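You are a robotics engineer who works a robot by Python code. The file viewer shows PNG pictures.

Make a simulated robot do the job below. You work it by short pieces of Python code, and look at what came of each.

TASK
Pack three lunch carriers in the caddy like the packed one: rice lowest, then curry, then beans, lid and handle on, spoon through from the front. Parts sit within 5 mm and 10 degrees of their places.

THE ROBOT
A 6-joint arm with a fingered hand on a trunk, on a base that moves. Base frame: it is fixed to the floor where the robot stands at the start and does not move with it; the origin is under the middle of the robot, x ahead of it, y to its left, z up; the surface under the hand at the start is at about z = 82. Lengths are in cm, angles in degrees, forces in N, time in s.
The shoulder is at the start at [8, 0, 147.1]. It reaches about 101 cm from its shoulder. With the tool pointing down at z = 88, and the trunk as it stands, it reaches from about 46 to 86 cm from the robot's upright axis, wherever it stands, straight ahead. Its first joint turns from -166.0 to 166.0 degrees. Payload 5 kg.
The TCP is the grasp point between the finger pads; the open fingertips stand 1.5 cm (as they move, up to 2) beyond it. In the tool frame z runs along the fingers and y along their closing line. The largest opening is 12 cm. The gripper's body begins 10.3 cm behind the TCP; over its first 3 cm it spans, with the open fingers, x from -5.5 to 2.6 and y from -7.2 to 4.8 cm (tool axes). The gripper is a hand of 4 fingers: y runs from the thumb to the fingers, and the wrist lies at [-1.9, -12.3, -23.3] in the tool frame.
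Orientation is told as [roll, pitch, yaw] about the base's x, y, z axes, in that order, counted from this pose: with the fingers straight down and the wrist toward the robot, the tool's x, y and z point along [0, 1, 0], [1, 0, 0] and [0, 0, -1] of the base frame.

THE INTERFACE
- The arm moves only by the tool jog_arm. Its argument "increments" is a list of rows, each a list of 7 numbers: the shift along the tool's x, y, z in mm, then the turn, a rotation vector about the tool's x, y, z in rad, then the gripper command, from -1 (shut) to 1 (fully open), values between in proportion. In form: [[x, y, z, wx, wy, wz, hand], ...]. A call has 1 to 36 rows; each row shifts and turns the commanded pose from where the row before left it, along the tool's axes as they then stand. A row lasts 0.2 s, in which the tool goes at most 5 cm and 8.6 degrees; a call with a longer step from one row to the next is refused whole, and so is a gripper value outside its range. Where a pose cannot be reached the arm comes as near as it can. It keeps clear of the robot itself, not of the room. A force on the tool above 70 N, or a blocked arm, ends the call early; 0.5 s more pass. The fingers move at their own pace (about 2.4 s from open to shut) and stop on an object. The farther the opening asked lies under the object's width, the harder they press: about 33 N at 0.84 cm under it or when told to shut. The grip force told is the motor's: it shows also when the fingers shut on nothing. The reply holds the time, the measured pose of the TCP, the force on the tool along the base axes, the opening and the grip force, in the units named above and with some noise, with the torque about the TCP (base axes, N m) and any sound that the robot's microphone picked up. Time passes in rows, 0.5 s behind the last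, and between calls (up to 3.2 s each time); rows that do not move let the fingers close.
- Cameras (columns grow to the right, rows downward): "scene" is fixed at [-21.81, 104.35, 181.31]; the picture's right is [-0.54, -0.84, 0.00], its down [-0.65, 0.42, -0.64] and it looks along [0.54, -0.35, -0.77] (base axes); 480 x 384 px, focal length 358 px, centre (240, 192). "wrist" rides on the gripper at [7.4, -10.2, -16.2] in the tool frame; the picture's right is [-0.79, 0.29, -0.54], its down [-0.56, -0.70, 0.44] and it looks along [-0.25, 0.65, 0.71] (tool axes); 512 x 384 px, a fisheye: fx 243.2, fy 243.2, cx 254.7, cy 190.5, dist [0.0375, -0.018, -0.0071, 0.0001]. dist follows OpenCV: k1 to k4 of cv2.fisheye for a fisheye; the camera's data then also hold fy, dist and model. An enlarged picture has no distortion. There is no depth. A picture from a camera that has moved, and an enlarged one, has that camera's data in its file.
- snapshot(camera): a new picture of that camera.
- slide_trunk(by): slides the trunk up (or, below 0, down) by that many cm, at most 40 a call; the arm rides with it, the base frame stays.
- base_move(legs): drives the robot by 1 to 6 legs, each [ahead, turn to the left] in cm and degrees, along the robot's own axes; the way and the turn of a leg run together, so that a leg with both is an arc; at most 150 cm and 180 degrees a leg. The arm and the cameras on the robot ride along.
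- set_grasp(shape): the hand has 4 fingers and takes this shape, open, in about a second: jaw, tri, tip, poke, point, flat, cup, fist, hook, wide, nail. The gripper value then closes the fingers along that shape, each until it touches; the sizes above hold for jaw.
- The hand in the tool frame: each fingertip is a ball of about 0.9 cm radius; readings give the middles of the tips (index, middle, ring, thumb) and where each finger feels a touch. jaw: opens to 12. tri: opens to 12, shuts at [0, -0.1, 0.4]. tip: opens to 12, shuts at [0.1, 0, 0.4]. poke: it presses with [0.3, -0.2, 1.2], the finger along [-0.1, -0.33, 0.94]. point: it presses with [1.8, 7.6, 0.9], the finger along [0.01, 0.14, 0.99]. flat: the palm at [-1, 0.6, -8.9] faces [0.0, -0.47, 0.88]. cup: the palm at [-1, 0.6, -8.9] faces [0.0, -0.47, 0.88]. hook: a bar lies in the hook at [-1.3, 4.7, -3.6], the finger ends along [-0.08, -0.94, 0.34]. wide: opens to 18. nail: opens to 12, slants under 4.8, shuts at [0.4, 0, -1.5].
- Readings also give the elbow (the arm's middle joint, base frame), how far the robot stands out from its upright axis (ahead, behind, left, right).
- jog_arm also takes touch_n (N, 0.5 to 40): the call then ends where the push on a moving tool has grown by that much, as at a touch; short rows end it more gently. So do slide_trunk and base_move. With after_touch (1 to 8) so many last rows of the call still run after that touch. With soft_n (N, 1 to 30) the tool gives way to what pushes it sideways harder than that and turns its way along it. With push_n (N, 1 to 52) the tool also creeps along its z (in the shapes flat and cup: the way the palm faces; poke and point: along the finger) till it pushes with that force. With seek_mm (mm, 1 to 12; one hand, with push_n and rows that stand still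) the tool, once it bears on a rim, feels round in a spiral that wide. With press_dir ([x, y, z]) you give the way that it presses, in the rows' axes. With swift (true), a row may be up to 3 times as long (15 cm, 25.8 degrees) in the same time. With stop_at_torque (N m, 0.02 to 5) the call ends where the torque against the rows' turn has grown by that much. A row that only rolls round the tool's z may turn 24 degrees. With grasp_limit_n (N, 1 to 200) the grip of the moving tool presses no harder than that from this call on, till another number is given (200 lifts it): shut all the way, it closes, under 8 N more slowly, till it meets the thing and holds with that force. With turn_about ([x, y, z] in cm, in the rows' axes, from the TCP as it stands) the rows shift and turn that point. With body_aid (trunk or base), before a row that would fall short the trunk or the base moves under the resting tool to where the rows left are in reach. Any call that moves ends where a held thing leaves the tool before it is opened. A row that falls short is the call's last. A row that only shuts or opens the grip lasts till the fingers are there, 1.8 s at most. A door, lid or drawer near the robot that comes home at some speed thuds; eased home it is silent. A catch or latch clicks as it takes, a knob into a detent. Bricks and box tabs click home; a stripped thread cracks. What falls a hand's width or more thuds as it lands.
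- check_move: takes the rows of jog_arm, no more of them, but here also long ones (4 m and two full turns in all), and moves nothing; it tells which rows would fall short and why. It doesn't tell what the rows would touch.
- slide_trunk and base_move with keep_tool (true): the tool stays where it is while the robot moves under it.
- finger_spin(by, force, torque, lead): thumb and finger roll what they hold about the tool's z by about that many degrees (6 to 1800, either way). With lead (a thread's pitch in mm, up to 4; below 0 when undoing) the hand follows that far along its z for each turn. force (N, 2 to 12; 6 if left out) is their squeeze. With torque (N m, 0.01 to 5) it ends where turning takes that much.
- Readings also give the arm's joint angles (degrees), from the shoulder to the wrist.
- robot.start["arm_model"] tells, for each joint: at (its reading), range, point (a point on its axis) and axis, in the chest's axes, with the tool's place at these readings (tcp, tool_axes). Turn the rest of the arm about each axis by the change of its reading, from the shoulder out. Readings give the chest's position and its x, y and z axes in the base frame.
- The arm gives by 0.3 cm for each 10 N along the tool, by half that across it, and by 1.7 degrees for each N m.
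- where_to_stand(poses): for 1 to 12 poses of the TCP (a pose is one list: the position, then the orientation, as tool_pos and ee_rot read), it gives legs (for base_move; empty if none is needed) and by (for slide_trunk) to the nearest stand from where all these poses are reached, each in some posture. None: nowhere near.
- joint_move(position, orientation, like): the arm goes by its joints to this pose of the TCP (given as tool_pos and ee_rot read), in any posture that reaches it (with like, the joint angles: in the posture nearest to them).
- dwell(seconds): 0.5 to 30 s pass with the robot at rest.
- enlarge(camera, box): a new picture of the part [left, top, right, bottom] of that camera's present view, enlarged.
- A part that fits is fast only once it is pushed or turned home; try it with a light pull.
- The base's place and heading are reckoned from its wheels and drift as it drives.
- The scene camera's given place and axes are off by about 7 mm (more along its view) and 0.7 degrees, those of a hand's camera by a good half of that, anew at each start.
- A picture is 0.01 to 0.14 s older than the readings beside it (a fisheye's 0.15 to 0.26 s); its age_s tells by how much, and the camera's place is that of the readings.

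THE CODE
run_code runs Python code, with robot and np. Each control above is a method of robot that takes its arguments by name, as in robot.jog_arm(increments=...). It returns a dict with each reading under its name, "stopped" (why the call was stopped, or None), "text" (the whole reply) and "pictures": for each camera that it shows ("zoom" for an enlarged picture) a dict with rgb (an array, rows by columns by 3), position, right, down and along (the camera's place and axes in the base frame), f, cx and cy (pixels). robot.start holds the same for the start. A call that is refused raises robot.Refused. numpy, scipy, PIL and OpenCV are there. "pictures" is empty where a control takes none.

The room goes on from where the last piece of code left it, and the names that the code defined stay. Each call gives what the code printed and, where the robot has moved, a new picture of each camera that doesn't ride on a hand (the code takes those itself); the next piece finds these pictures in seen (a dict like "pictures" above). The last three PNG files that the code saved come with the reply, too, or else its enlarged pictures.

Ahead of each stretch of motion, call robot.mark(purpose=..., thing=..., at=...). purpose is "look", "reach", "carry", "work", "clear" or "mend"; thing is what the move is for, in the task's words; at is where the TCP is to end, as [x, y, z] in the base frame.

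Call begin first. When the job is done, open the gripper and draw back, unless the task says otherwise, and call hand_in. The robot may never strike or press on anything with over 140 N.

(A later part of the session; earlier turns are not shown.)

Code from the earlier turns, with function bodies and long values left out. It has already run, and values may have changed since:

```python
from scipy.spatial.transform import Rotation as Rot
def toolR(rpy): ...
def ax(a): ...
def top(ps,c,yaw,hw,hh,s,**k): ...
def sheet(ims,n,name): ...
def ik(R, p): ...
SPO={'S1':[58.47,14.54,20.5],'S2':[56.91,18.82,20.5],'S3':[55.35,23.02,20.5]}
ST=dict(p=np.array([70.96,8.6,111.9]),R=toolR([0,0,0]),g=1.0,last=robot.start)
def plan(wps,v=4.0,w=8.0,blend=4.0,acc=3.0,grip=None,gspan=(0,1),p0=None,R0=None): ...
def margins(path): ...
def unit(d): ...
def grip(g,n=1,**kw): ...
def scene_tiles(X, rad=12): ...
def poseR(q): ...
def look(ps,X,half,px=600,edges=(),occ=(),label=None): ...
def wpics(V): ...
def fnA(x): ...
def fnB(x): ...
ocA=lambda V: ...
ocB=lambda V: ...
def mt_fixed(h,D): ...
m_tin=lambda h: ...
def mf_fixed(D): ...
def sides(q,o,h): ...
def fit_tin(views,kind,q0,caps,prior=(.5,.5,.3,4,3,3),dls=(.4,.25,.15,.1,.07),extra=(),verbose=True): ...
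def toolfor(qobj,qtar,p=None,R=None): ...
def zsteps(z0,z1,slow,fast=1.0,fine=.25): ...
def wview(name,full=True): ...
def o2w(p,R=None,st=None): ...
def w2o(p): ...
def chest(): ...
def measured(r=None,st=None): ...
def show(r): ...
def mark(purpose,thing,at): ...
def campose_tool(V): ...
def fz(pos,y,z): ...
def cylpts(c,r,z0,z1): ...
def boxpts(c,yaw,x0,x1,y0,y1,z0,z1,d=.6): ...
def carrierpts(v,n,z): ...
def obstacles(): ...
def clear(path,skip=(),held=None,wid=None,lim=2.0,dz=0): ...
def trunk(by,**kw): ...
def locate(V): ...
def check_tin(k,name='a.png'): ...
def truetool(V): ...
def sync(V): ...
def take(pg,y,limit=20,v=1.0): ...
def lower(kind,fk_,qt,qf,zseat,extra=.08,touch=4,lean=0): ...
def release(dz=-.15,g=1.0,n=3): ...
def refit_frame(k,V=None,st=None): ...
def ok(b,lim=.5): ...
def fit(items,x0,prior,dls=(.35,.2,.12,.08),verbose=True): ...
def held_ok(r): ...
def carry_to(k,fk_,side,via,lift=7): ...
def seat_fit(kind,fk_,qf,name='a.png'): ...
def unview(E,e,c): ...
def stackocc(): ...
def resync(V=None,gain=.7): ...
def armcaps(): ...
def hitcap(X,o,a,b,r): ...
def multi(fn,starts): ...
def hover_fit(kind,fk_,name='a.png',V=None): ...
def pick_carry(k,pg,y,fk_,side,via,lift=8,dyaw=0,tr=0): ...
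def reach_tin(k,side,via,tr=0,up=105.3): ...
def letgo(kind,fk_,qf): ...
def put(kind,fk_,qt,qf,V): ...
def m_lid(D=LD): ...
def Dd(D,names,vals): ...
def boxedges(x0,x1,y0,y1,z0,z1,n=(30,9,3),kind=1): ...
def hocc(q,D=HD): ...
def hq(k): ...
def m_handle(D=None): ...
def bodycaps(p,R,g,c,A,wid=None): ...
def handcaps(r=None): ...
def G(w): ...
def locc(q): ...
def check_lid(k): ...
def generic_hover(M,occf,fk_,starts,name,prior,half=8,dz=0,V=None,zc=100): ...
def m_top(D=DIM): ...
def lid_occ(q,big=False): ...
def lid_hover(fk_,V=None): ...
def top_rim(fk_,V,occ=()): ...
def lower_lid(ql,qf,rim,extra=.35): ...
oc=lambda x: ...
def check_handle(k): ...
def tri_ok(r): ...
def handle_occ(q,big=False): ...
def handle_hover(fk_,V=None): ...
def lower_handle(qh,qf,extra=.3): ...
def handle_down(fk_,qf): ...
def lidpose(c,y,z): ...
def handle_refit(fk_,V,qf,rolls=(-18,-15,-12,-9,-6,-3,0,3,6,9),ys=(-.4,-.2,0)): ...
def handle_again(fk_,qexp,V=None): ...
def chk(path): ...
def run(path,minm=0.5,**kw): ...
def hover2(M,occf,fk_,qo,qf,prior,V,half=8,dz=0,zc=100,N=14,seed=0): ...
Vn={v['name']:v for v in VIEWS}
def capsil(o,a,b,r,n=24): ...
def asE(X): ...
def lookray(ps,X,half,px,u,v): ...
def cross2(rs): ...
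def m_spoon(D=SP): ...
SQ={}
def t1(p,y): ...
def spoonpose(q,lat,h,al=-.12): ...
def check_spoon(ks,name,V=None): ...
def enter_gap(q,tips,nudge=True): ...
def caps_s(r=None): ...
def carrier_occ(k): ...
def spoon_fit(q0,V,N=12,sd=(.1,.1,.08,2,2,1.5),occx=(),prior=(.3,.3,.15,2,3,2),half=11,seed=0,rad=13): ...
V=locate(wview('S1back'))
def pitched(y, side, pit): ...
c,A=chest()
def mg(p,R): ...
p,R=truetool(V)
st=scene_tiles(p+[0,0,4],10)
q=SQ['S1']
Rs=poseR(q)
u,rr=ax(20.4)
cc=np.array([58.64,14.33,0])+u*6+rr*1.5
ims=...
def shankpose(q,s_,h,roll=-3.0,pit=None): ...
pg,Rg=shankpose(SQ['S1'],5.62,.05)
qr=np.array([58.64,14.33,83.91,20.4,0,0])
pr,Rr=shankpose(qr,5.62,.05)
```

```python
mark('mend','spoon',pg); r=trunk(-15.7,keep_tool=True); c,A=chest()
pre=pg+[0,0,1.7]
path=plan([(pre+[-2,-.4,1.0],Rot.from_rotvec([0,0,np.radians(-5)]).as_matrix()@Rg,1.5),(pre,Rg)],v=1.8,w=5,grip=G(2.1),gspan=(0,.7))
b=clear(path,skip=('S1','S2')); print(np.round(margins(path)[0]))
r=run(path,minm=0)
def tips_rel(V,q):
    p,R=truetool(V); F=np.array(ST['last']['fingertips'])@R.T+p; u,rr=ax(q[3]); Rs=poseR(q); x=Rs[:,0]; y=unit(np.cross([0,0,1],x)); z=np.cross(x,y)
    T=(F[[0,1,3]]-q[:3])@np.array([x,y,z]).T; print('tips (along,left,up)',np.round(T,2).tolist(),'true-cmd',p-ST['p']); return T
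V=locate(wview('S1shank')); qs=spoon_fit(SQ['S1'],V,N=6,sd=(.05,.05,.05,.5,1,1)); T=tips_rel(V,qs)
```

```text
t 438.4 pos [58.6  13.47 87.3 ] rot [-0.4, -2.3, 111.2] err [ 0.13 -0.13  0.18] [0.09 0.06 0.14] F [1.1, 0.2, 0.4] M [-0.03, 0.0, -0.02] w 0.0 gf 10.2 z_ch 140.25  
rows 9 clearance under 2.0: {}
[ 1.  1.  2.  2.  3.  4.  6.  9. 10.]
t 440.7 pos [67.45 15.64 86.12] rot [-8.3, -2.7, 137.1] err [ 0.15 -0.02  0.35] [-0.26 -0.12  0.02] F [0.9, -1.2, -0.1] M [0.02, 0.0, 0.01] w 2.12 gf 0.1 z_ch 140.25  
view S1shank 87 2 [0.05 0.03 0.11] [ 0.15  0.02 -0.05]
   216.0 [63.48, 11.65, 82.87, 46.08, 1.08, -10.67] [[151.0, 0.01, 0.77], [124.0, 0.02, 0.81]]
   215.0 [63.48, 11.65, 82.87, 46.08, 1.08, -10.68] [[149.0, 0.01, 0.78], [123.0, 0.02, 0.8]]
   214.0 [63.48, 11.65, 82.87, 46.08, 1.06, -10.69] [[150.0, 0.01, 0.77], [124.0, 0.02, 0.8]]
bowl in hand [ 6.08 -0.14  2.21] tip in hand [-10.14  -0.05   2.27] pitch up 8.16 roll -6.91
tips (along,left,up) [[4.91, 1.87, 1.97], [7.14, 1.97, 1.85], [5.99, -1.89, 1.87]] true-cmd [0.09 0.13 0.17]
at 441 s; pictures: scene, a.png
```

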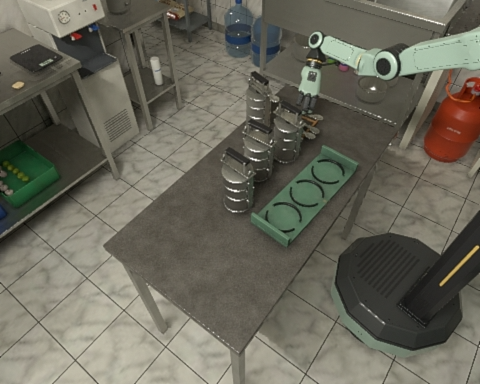

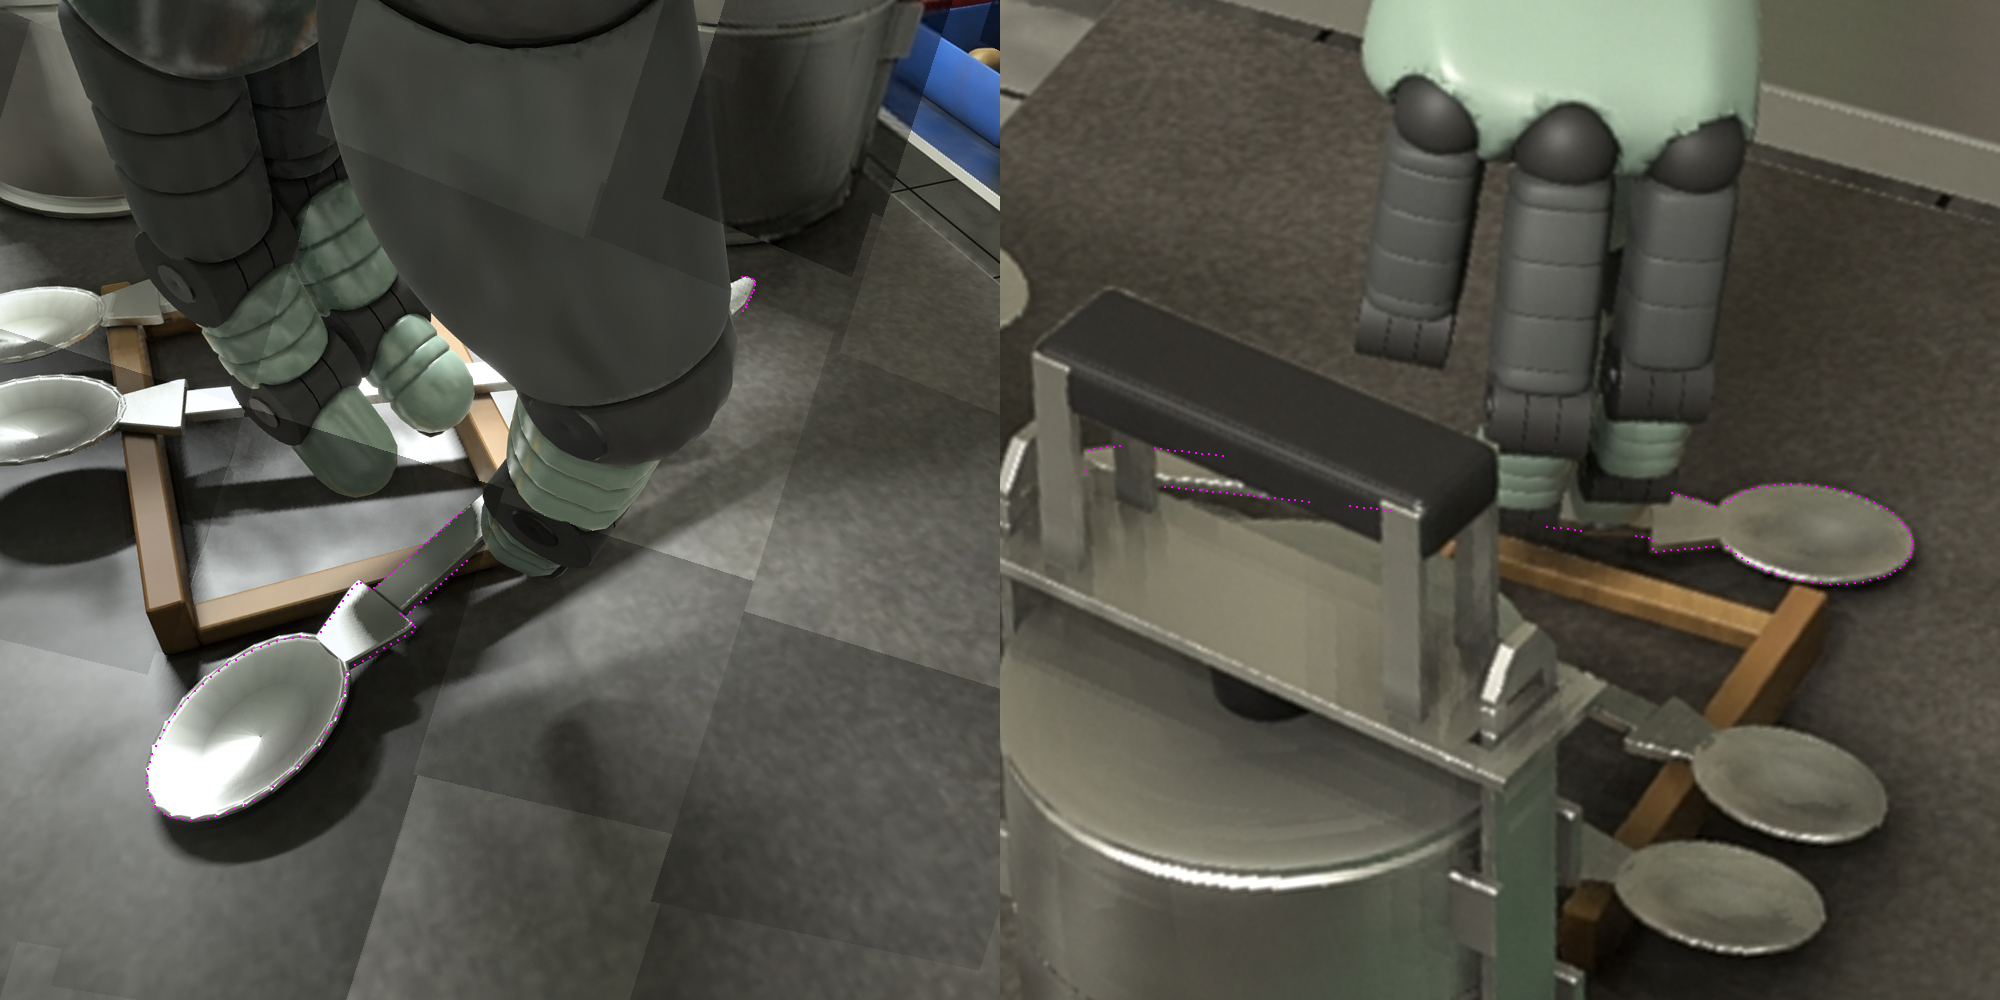

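```python
Rs=poseR(qs); xh=Rs[:,0]; yh=unit(np.cross([0,0,1],xh)); zh=np.cross(xh,yh); p0,R0=ST['p'].copy(),ST['R'].copy()
d=-xh*.39-zh*1.9-yh*.02
path=[(p0+d*s-xh*0*s,R0,ST['g']) for s in (.08,.25,.45,.65,.82,.94,1)]
r=run(path,touch_n=3); V=locate(wview('S1shank2')); qs=spoon_fit(qs,V,N=4,sd=(.05,.05,.05,.5,1,1)); T=tips_rel(V,qs)
```

```text
t 442.3 pos [67.38 15.43 84.01] rot [-8.3, -2.7, 137.0] err [ 0.14 -0.13  0.17] [-0.26 -0.12 -0.08] F [-0.3, -0.1, 0.2] M [0.02, 0.01, 0.0] w 2.12 gf 0.0 z_ch 140.25  
view S1shank2 50 0 [0.03 0.01 0.14] [0.11 0.09 0.07]
   227.0 [63.51, 11.66, 82.87, 46.07, 1.0, -10.87] [[159.0, 0.01, 0.87], [113.0, 0.02, 0.78]]
   220.0 [63.51, 11.67, 82.88, 46.08, 1.14, -10.69] [[152.0, 0.01, 0.88], [112.0, 0.02, 0.78]]
   220.0 [63.52, 11.67, 82.87, 46.08, 0.93, -10.94] [[151.0, 0.01, 0.9], [112.0, 0.01, 0.75]]
bowl in hand [ 5.64 -0.03  0.39] tip in hand [-10.58   0.1    0.43] pitch up 8.24 roll -7.11
tips (along,left,up) [[4.48, 1.84, 0.14], [6.71, 1.93, 0.02], [5.55, -1.93, 0.04]] true-cmd [0.09 0.09 0.24]
at 442 s; pictures: scene, a.png
```

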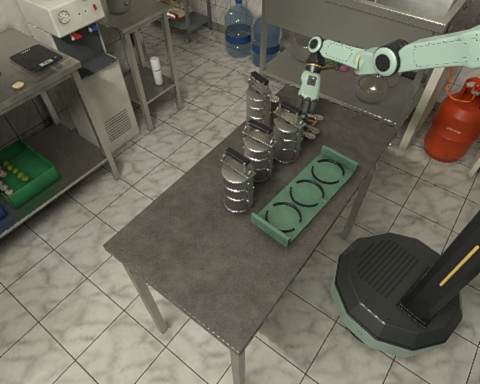

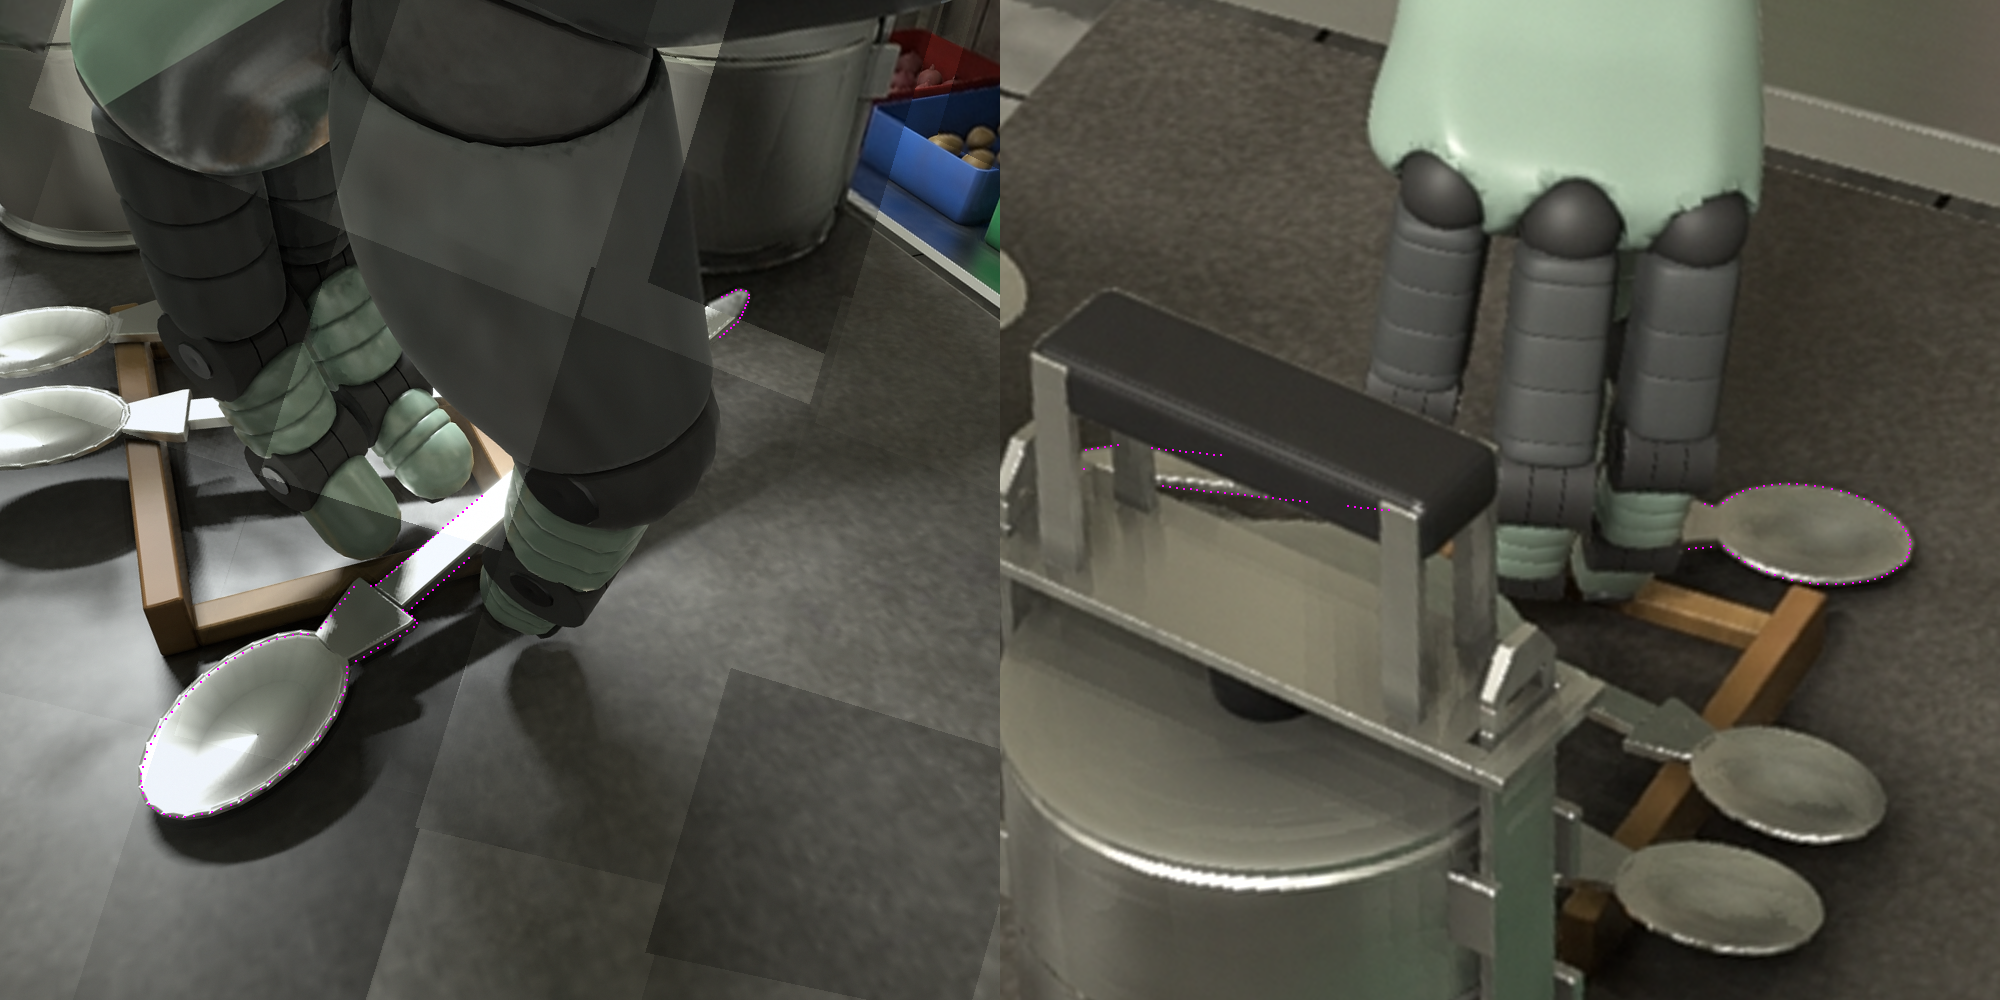

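```python
r=grip(-1,3,grasp_limit_n=7); print(r['fingertips'])
V=locate(wview('S1shank3')); qs=spoon_fit(qs,V,N=8,sd=(.05,.05,.05,.5,3,3)); T=tips_rel(V,qs)
```

```text
t 444.2 pos [67.38 15.43 83.98] rot [-8.3, -2.7, 137.0] err [ 0.14 -0.13  0.14] [-0.26 -0.12 -0.08] F [0.4, 0.3, 0.5] M [0.01, 0.0, -0.01] w 0.94 gf 6.8 z_ch 140.25  
    {'mean force': [-0.08, 0.14, 0.17], 'touch': [[1.43, 1.21, 0.99], [-1.03, 0.46, 0.46], None, [-0.15, -0.31, 0.36]]}
[[1.08, 1.59, 0.44], [-1.11, 1.14, 0.38], [-3.3, -0.67, -7.51], [-0.02, -1.08, 0.26]]
view S1shank3 95 0 [-0.   -0.01  0.16] [0.09 0.09 0.  ]
   101.0 [63.65, 11.64, 82.77, 46.57, 5.43, -5.19] [[78.0, 0.02, 0.76], [64.0, 0.02, 0.66]]
   95.0 [63.58, 11.56, 82.86, 45.98, 1.22, -8.65] [[65.0, 0.01, 0.71], [76.0, 0.02, 0.64]]
   92.0 [63.58, 11.77, 82.96, 44.96, -1.64, -10.31] [[92.0, 0.02, 0.65], [59.0, 0.03, 0.54]]
bowl in hand [ 5.53 -0.16  0.4 ] tip in hand [-10.69  -0.06   0.66] pitch up 7.51 roll -0.04
tips (along,left,up) [[4.46, 1.72, 0.11], [6.65, 1.25, 0.19], [5.54, -0.96, 0.19]] true-cmd [0.06 0.09 0.14]
at 444 s; pictures: scene, a.png
```

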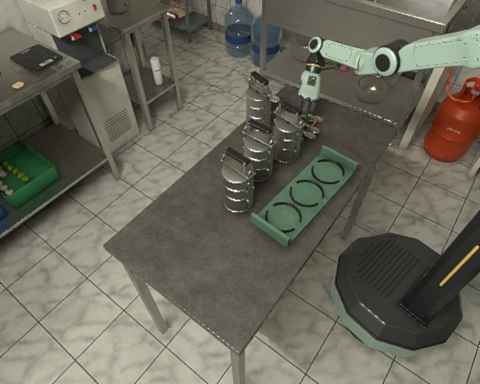

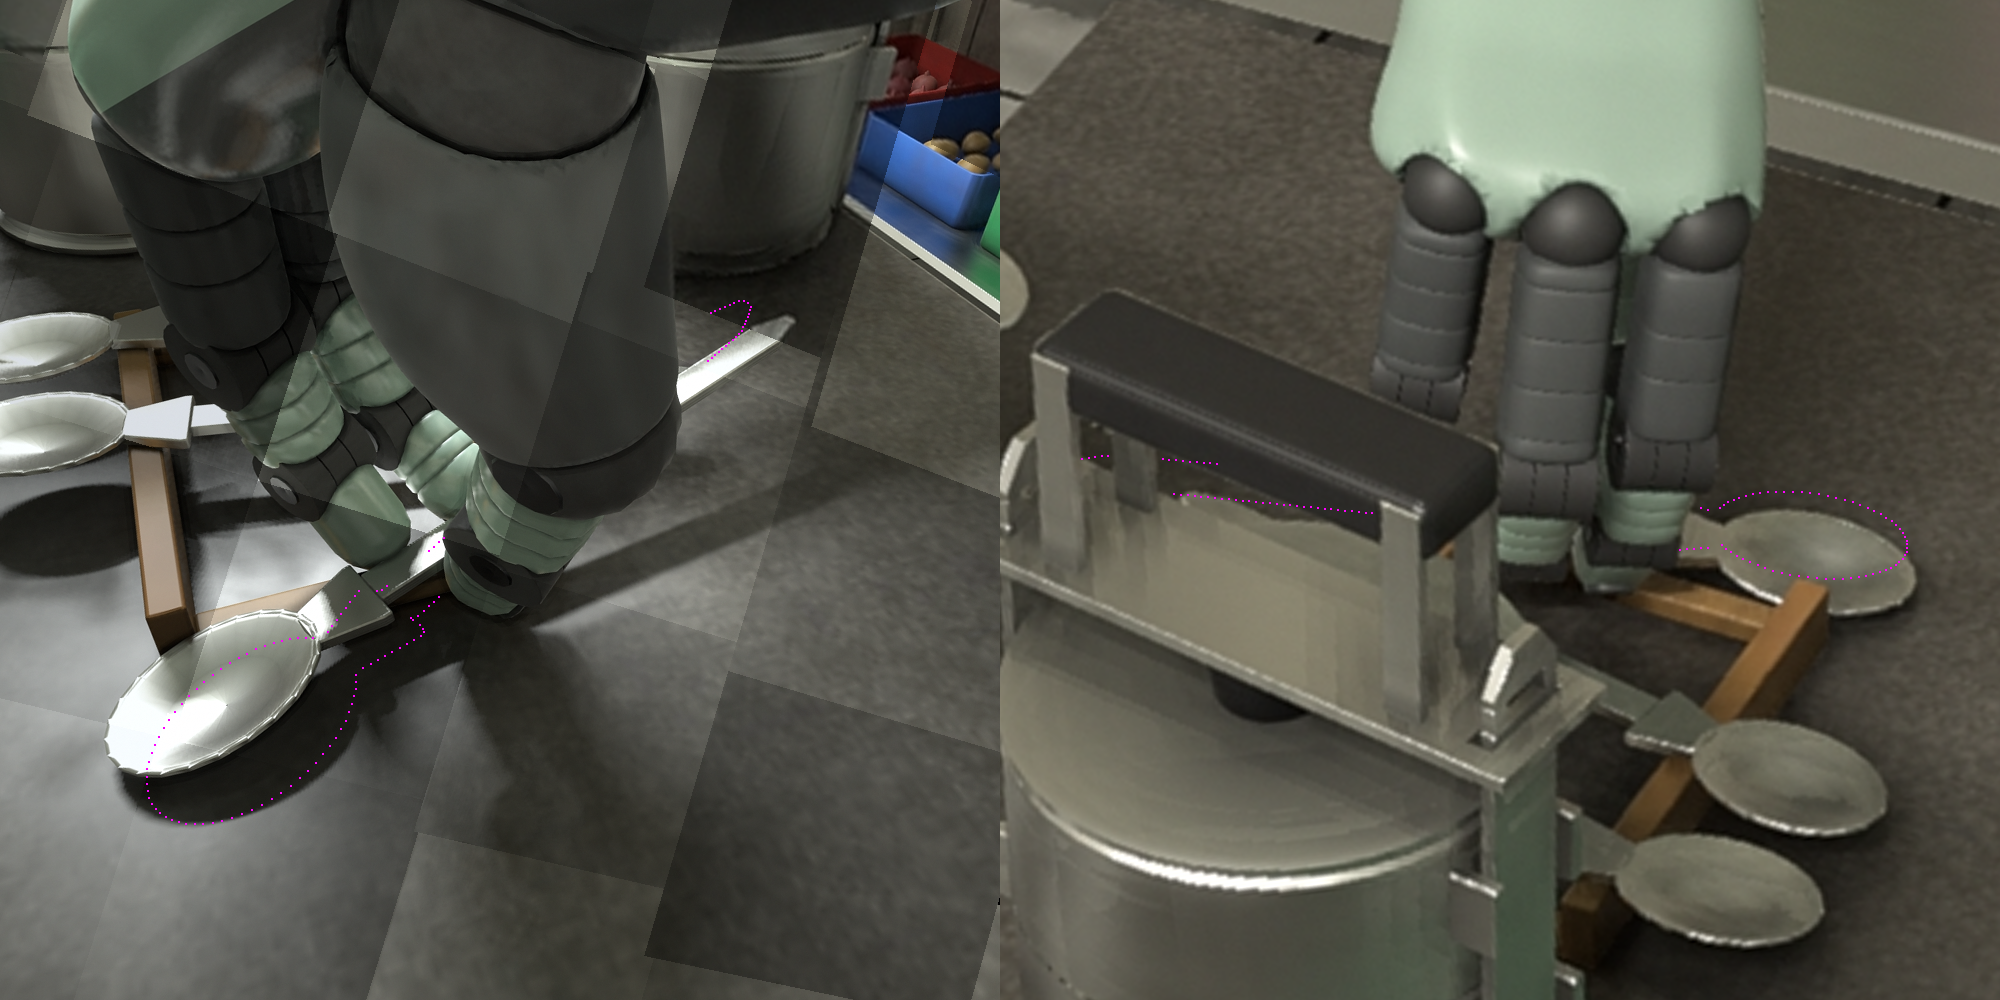

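```python
q0=np.array([62.85,12.45,82.9,36,0,-10]); qs=spoon_fit(q0,V,N=50,sd=(.2,.2,.1,2,7,5),prior=(.3,.3,.15,2,5,3)); T=tips_rel(V,qs)
p,R=truetool(V); sheet([look(wpics(V),p+R@[2,0,.5],5,900),top(wpics(V),cc+[0,0,83.62],20.4,5,6,75,grid=.5)],2,'b.png')
```

```text
196.0 [62.76, 12.37, 82.89, 36.77, -0.19, -10.34] [[160.0, 0.01, 0.88], [88.0, 0.02, 0.62]]
   195.0 [62.72, 12.34, 82.93, 36.69, 1.61, -9.08] [[166.0, 0.01, 0.83], [73.0, 0.02, 0.78]]
   179.0 [62.73, 12.37, 82.88, 37.33, -0.73, -10.24] [[152.0, 0.02, 0.77], [78.0, 0.02, 0.79]]
bowl in hand [5.6  0.99 0.32] tip in hand [-10.43  -1.5    0.24] pitch up 8.16 roll -6.32
tips (along,left,up) [[4.37, 1.29, -0.05], [6.6, 1.18, -0.01], [5.87, -1.18, -0.05]] true-cmd [0.06 0.09 0.14]
at 444 s; pictures: a.png, b.png
```

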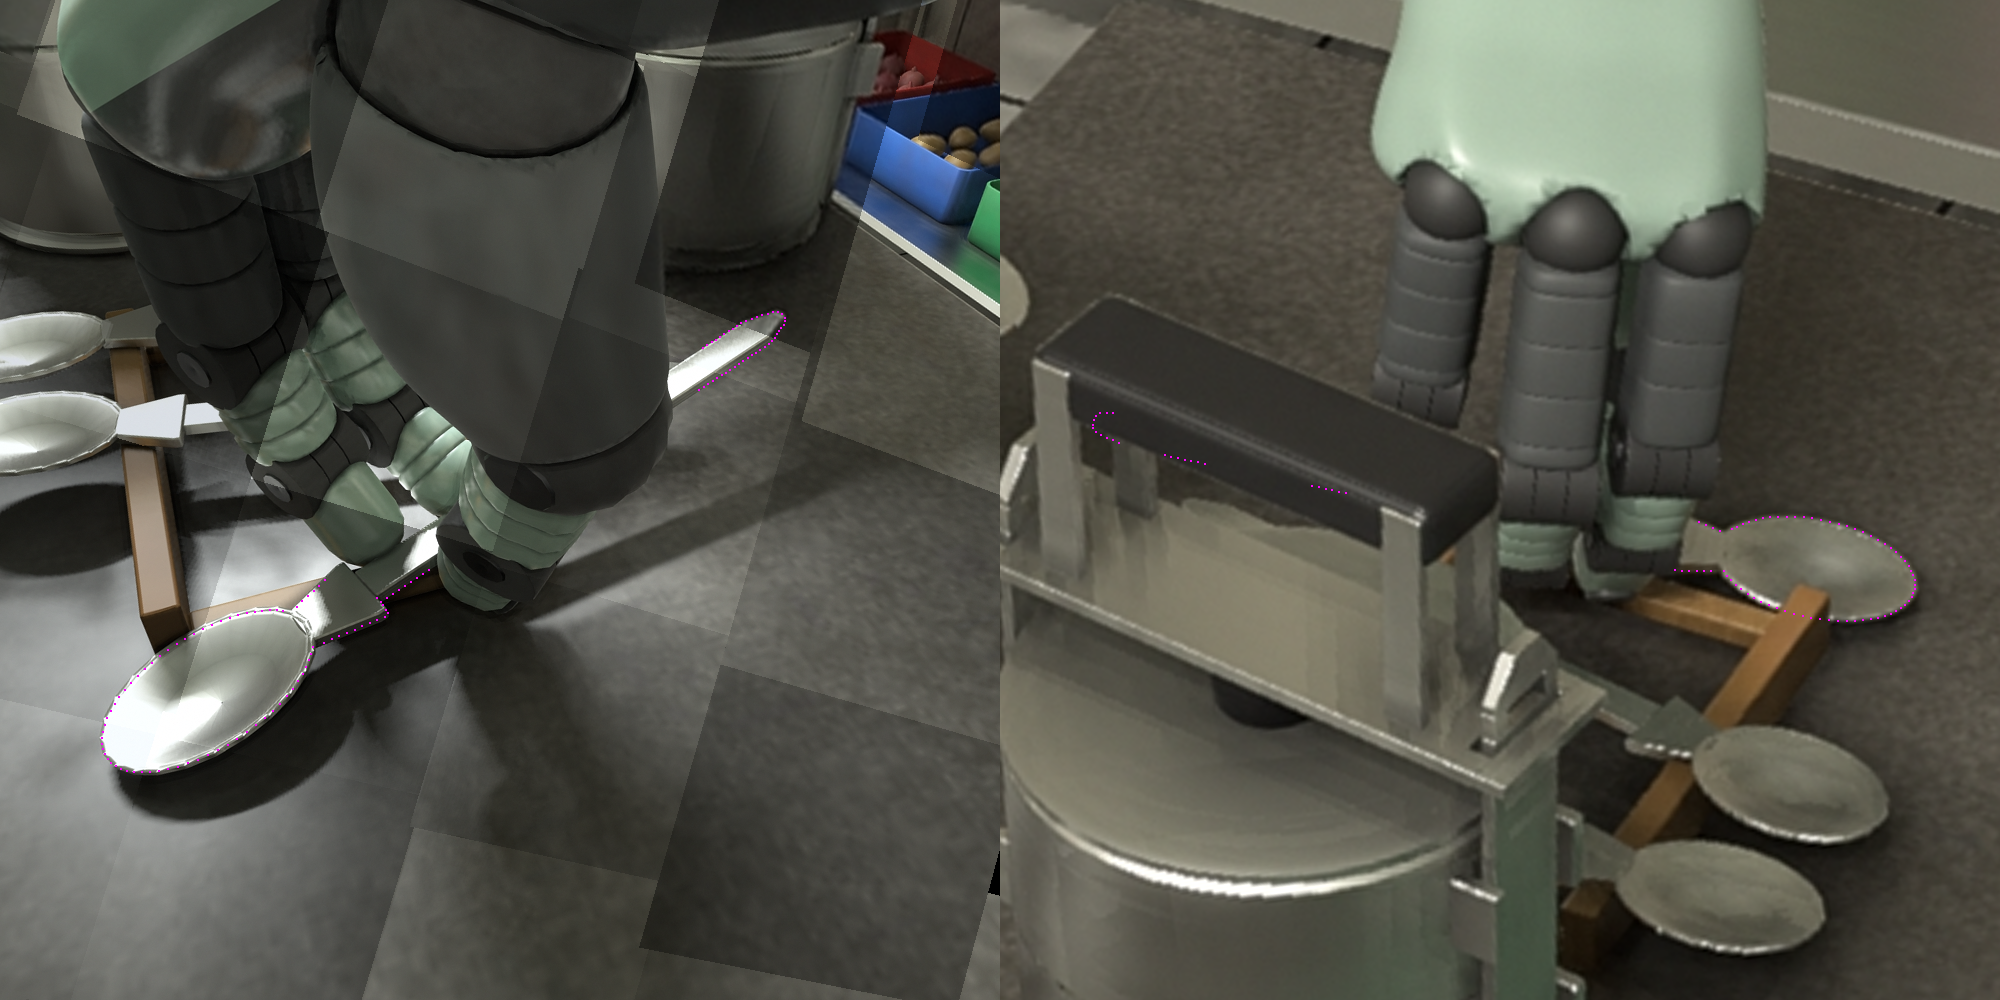

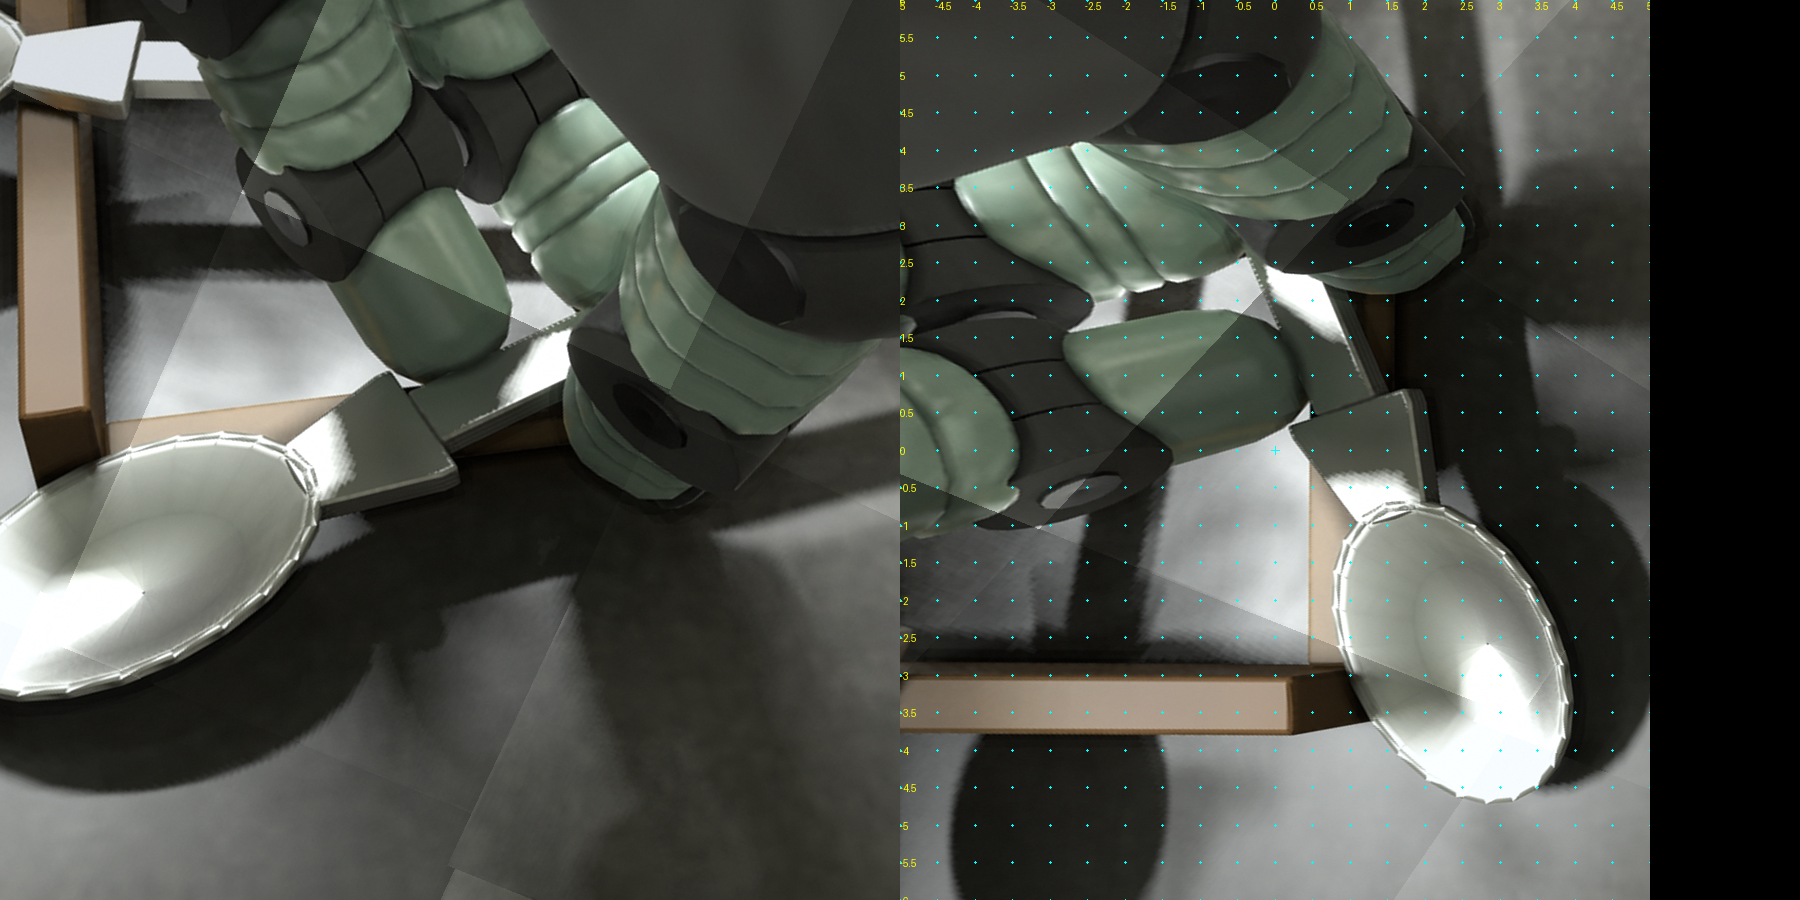

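```python
p0,R0=ST['p'].copy(),ST['R'].copy(); u,rr=ax(42); R1=Rot.from_rotvec(np.radians(-rr*6)).as_matrix()@R0
path=plan([(p0+[0,0,.5],R0,.2),(p0+[0,0,1.5],R1)],v=.35,w=2,acc=1.5)
p,R=truetool(V); inh=(R.T@(qs[:3]-p),R.T@poseR(qs))
r=run(path,minm=0,grasp_limit_n=10); print(r['fingertips'])
def q_from(inh,V):
    p,R=truetool(V); Rs=R@inh[1]; z=Rs[:,2]; ax_=np.cross([0,0,1],z); t=np.degrees(np.arcsin(np.linalg.norm(ax_)))*ax_/max(np.linalg.norm(ax_),1e-9)
    M=Rot.from_rotvec(-np.radians(t)).as_matrix()@Rs; return np.r_[p+R@inh[0],np.degrees(np.arctan2(M[1,0],M[0,0])),t[:2]]
V=locate(wview('S1lift')); p,R=truetool(V); sheet([look(wpics(V),p+R@[-1,0,.5],11,1000),look(scene_tiles(p,13),p+R@[-1,0,.5],11,1000)],2,'b.png')
```

```text
margins [  6.   8.   5.  -4. -99. -99.]
Traceback (most recent call last):
  File "code143", line 4, in <module>
    r=run(path,minm=0,grasp_limit_n=10); print(r['fingertips'])
  File "code108", line 3, in run
    if m.min()<minm: print('margins',np.round(m)); raise RuntimeError('out of reach')
                                                   ^^^^^^^^^^^^^^^^^^^^^^^^^^^^^^^^^^
RuntimeError: out of reach
at 444 s; pictures: none, as the robot has not moved
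```

```python
def q_from(inh,V):
    p,R=truetool(V); Rs=R@inh[1]; z=Rs[:,2]; ax_=np.cross([0,0,1],z); t=np.degrees(np.arcsin(np.linalg.norm(ax_)))*ax_/max(np.linalg.norm(ax_),1e-9)
    M=Rot.from_rotvec(-np.radians(t)).as_matrix()@Rs; return np.r_[p+R@inh[0],np.degrees(np.arctan2(M[1,0],M[0,0])),t[:2]]
path=plan([(p0+[0,0,1.5],R0)],v=.35,w=2,acc=1.5)
r=run(path,minm=0,grasp_limit_n=10); print(r['fingertips'])
V=locate(wview('S1lift')); p,R=truetool(V); sheet([look(wpics(V),p+R@[-1,0,.5],11,1000),look(scene_tiles(p,13),p+R@[-1,0,.5],11,1000)],2,'b.png')
qs=spoon_fit(q_from(inh,V),V,N=40,sd=(.15,.2,.15,3,6,4),prior=(.3,.3,.2,3,5,3)); T=tips_rel(V,qs)
```

```text
t 446.0 pos [67.34 15.6  85.39] rot [-8.3, -2.7, 137.0] err [0. 0. 0.] [0. 0. 0.] F [0.3, -0.4, -1.0] M [-0.02, -0.06, 0.01] w 0.0 gf 0.2 z_ch 140.25 STOP stopped in row 6: the held thing left the tool; the commanded pose is now the measured one
    {'stopped in row 6': 'the held thing left the tool; the commanded pose is now the measured one'}
[[1.08, 1.24, 0.55], [-1.13, 0.7, 0.48], [-3.33, -0.81, -6.49], [0.05, -0.83, 0.32]]
view S1lift 99 0 [-0.07 -0.04  0.08] [0.08 0.13 0.03]
   134.0 [62.98, 12.72, 84.3, 32.07, 0.05, -12.75] [[105.0, 0.02, 0.74], [90.0, 0.03, 0.62]]
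   133.0 [62.81, 12.14, 84.35, 36.25, 8.0, -8.72] [[110.0, 0.02, 0.76], [85.0, 0.03, 0.58]]
   128.0 [62.76, 12.41, 83.88, 39.37, -9.85, -9.54] [[114.0, 0.02, 0.68], [75.0, 0.03, 0.68]]
bowl in hand [5.25 1.03 0.32] tip in hand [-10.53  -2.63  -0.61] pitch up 10.81 roll -6.68
tips (along,left,up) [[3.99, 1.18, -0.37], [6.27, 1.15, -0.43], [5.47, -0.61, -0.37]] true-cmd [-0.04  0.11 -0.06]
at 446 s; pictures: scene, b.png, a.png
```

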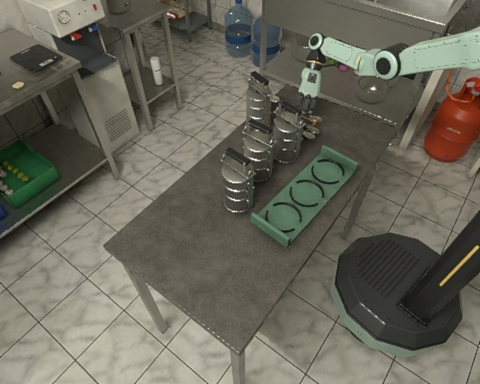

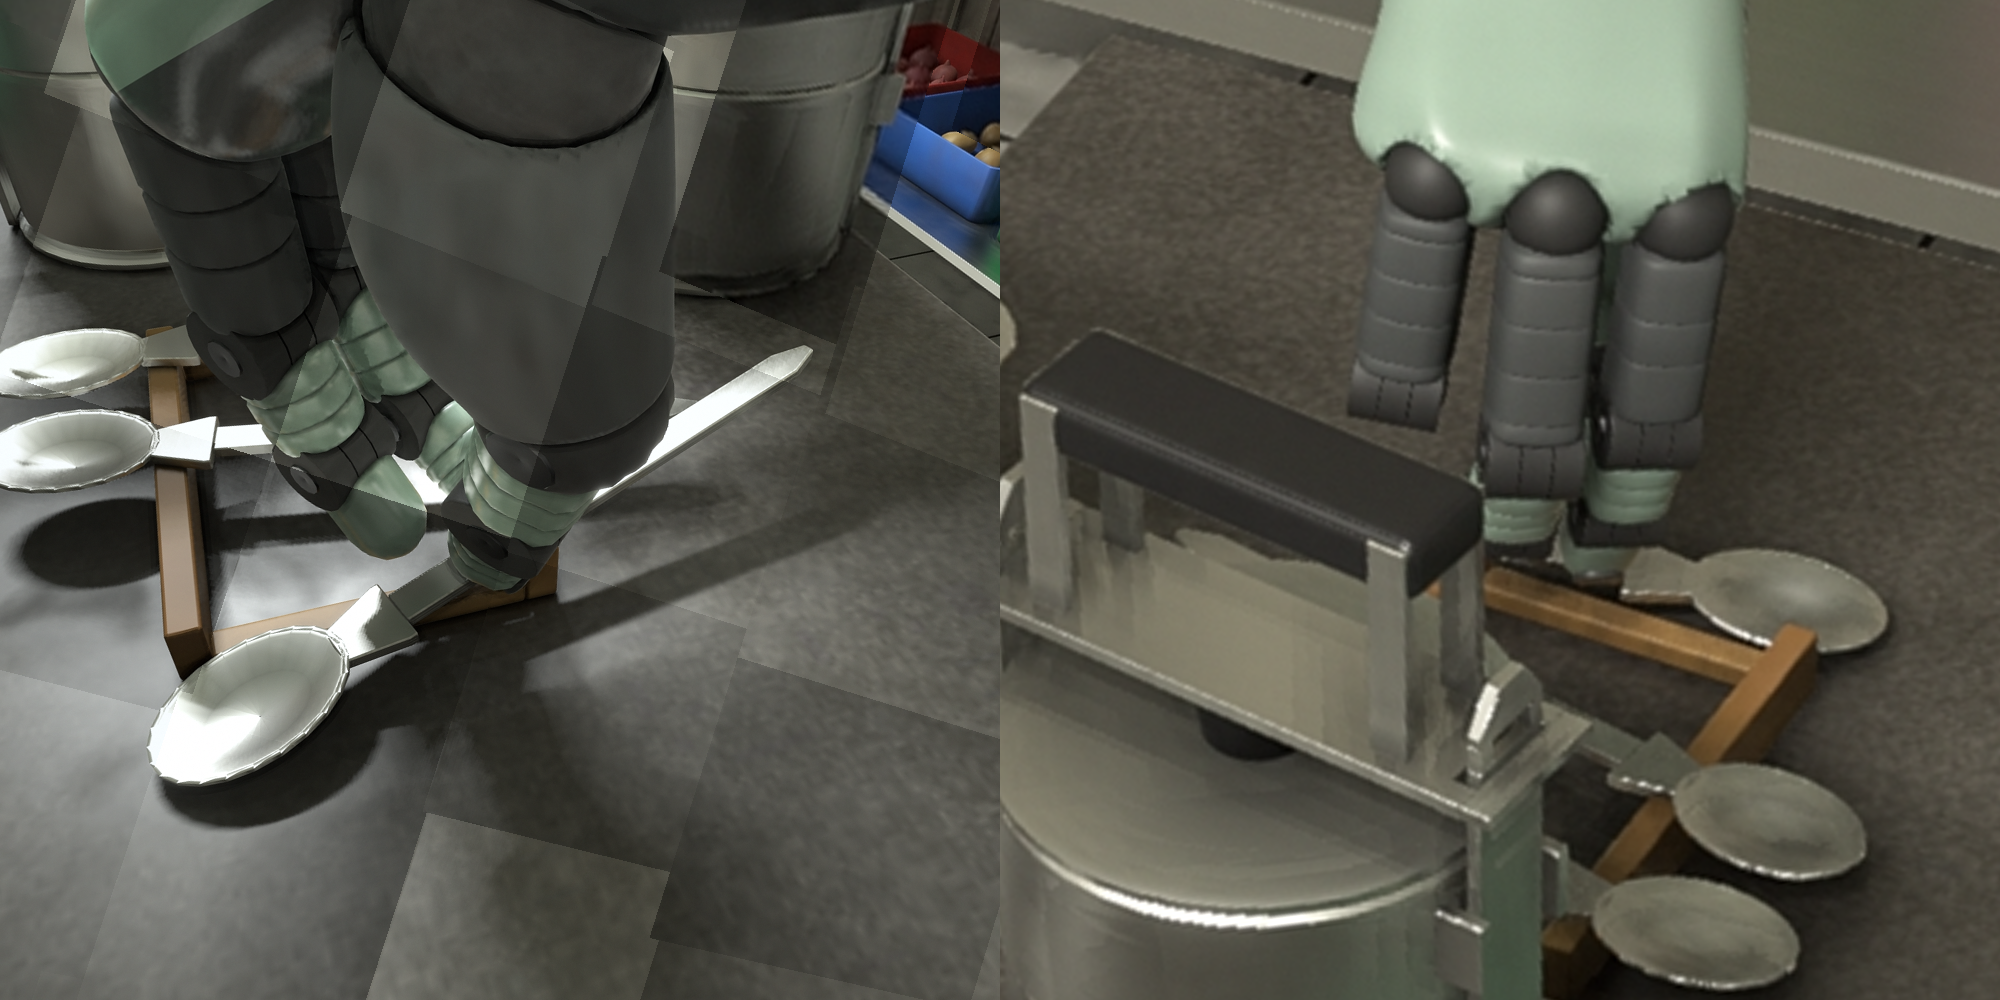

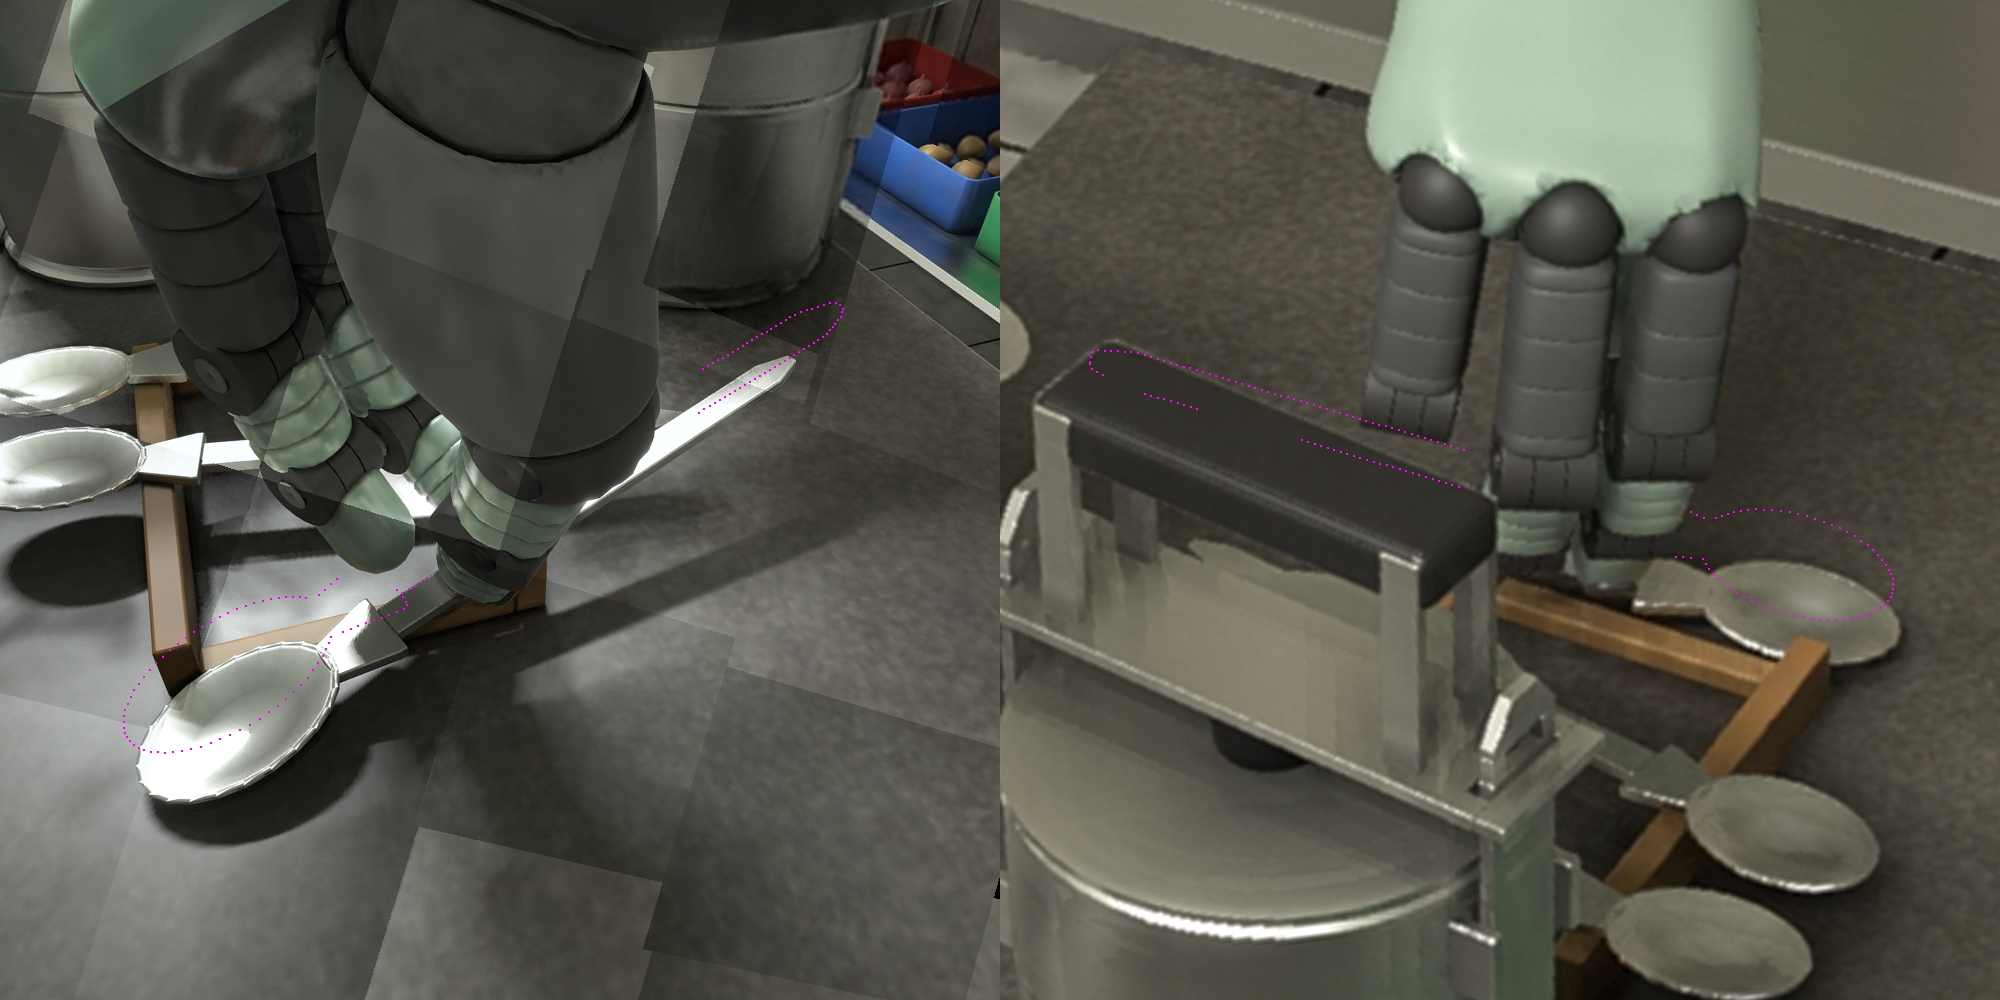

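```python
qs=spoon_fit(np.array([62.8,12.4,82.88,37,0,-10]),V,N=25,sd=(.15,.15,.05,1.5,4,3),prior=(.3,.3,.1,2,5,3)); SQ['S1']=qs.copy(); SPO['S1']=[qs[0],qs[1],qs[3]]
resync(V); pg,Rg=shankpose(qs,3.2,0,roll=0); print(pg)
path=plan([(ST['p']+[0,0,1.5],ST['R'],.7),(pg+[0,0,4.3],Rg)],v=1.2,w=4,acc=2); print(np.round(margins(path)[0]),chk(path))
b=clear([(path[-1][0],path[-1][1],1.0)],skip=())
```

```text
240.0 [62.95, 12.55, 82.87, 35.91, -0.09, -10.65] [[184.0, 0.01, 0.87], [100.0, 0.02, 0.8]]
   238.0 [63.01, 12.54, 82.96, 36.64, 3.8, -7.04] [[179.0, 0.01, 0.85], [101.0, 0.01, 0.85]]
   202.0 [62.94, 12.54, 82.86, 36.21, -0.2, -10.4] [[176.0, 0.02, 0.72], [97.0, 0.02, 0.78]]
bowl in hand [5.59 0.88 1.71] tip in hand [-10.4   -1.84   1.49] pitch up 8.56 roll -6.29
resync [-0.11  0.   -0.07] [ 0.09 -0.05 -0.02]
[65.45 14.4  83.72]
[10.  8.  6.  5.  4.  4.] every row is in reach
fingertips at the last pose, as now bent (base frame): [[64.3, 15.4, 87.5], [66.3, 16.3, 87.8], [68.1, 15.8, 95.0], [66.3, 14.4, 87.7]]
rows 1 clearance under 2.0: {}
at 446 s; pictures: scene, a.png
```

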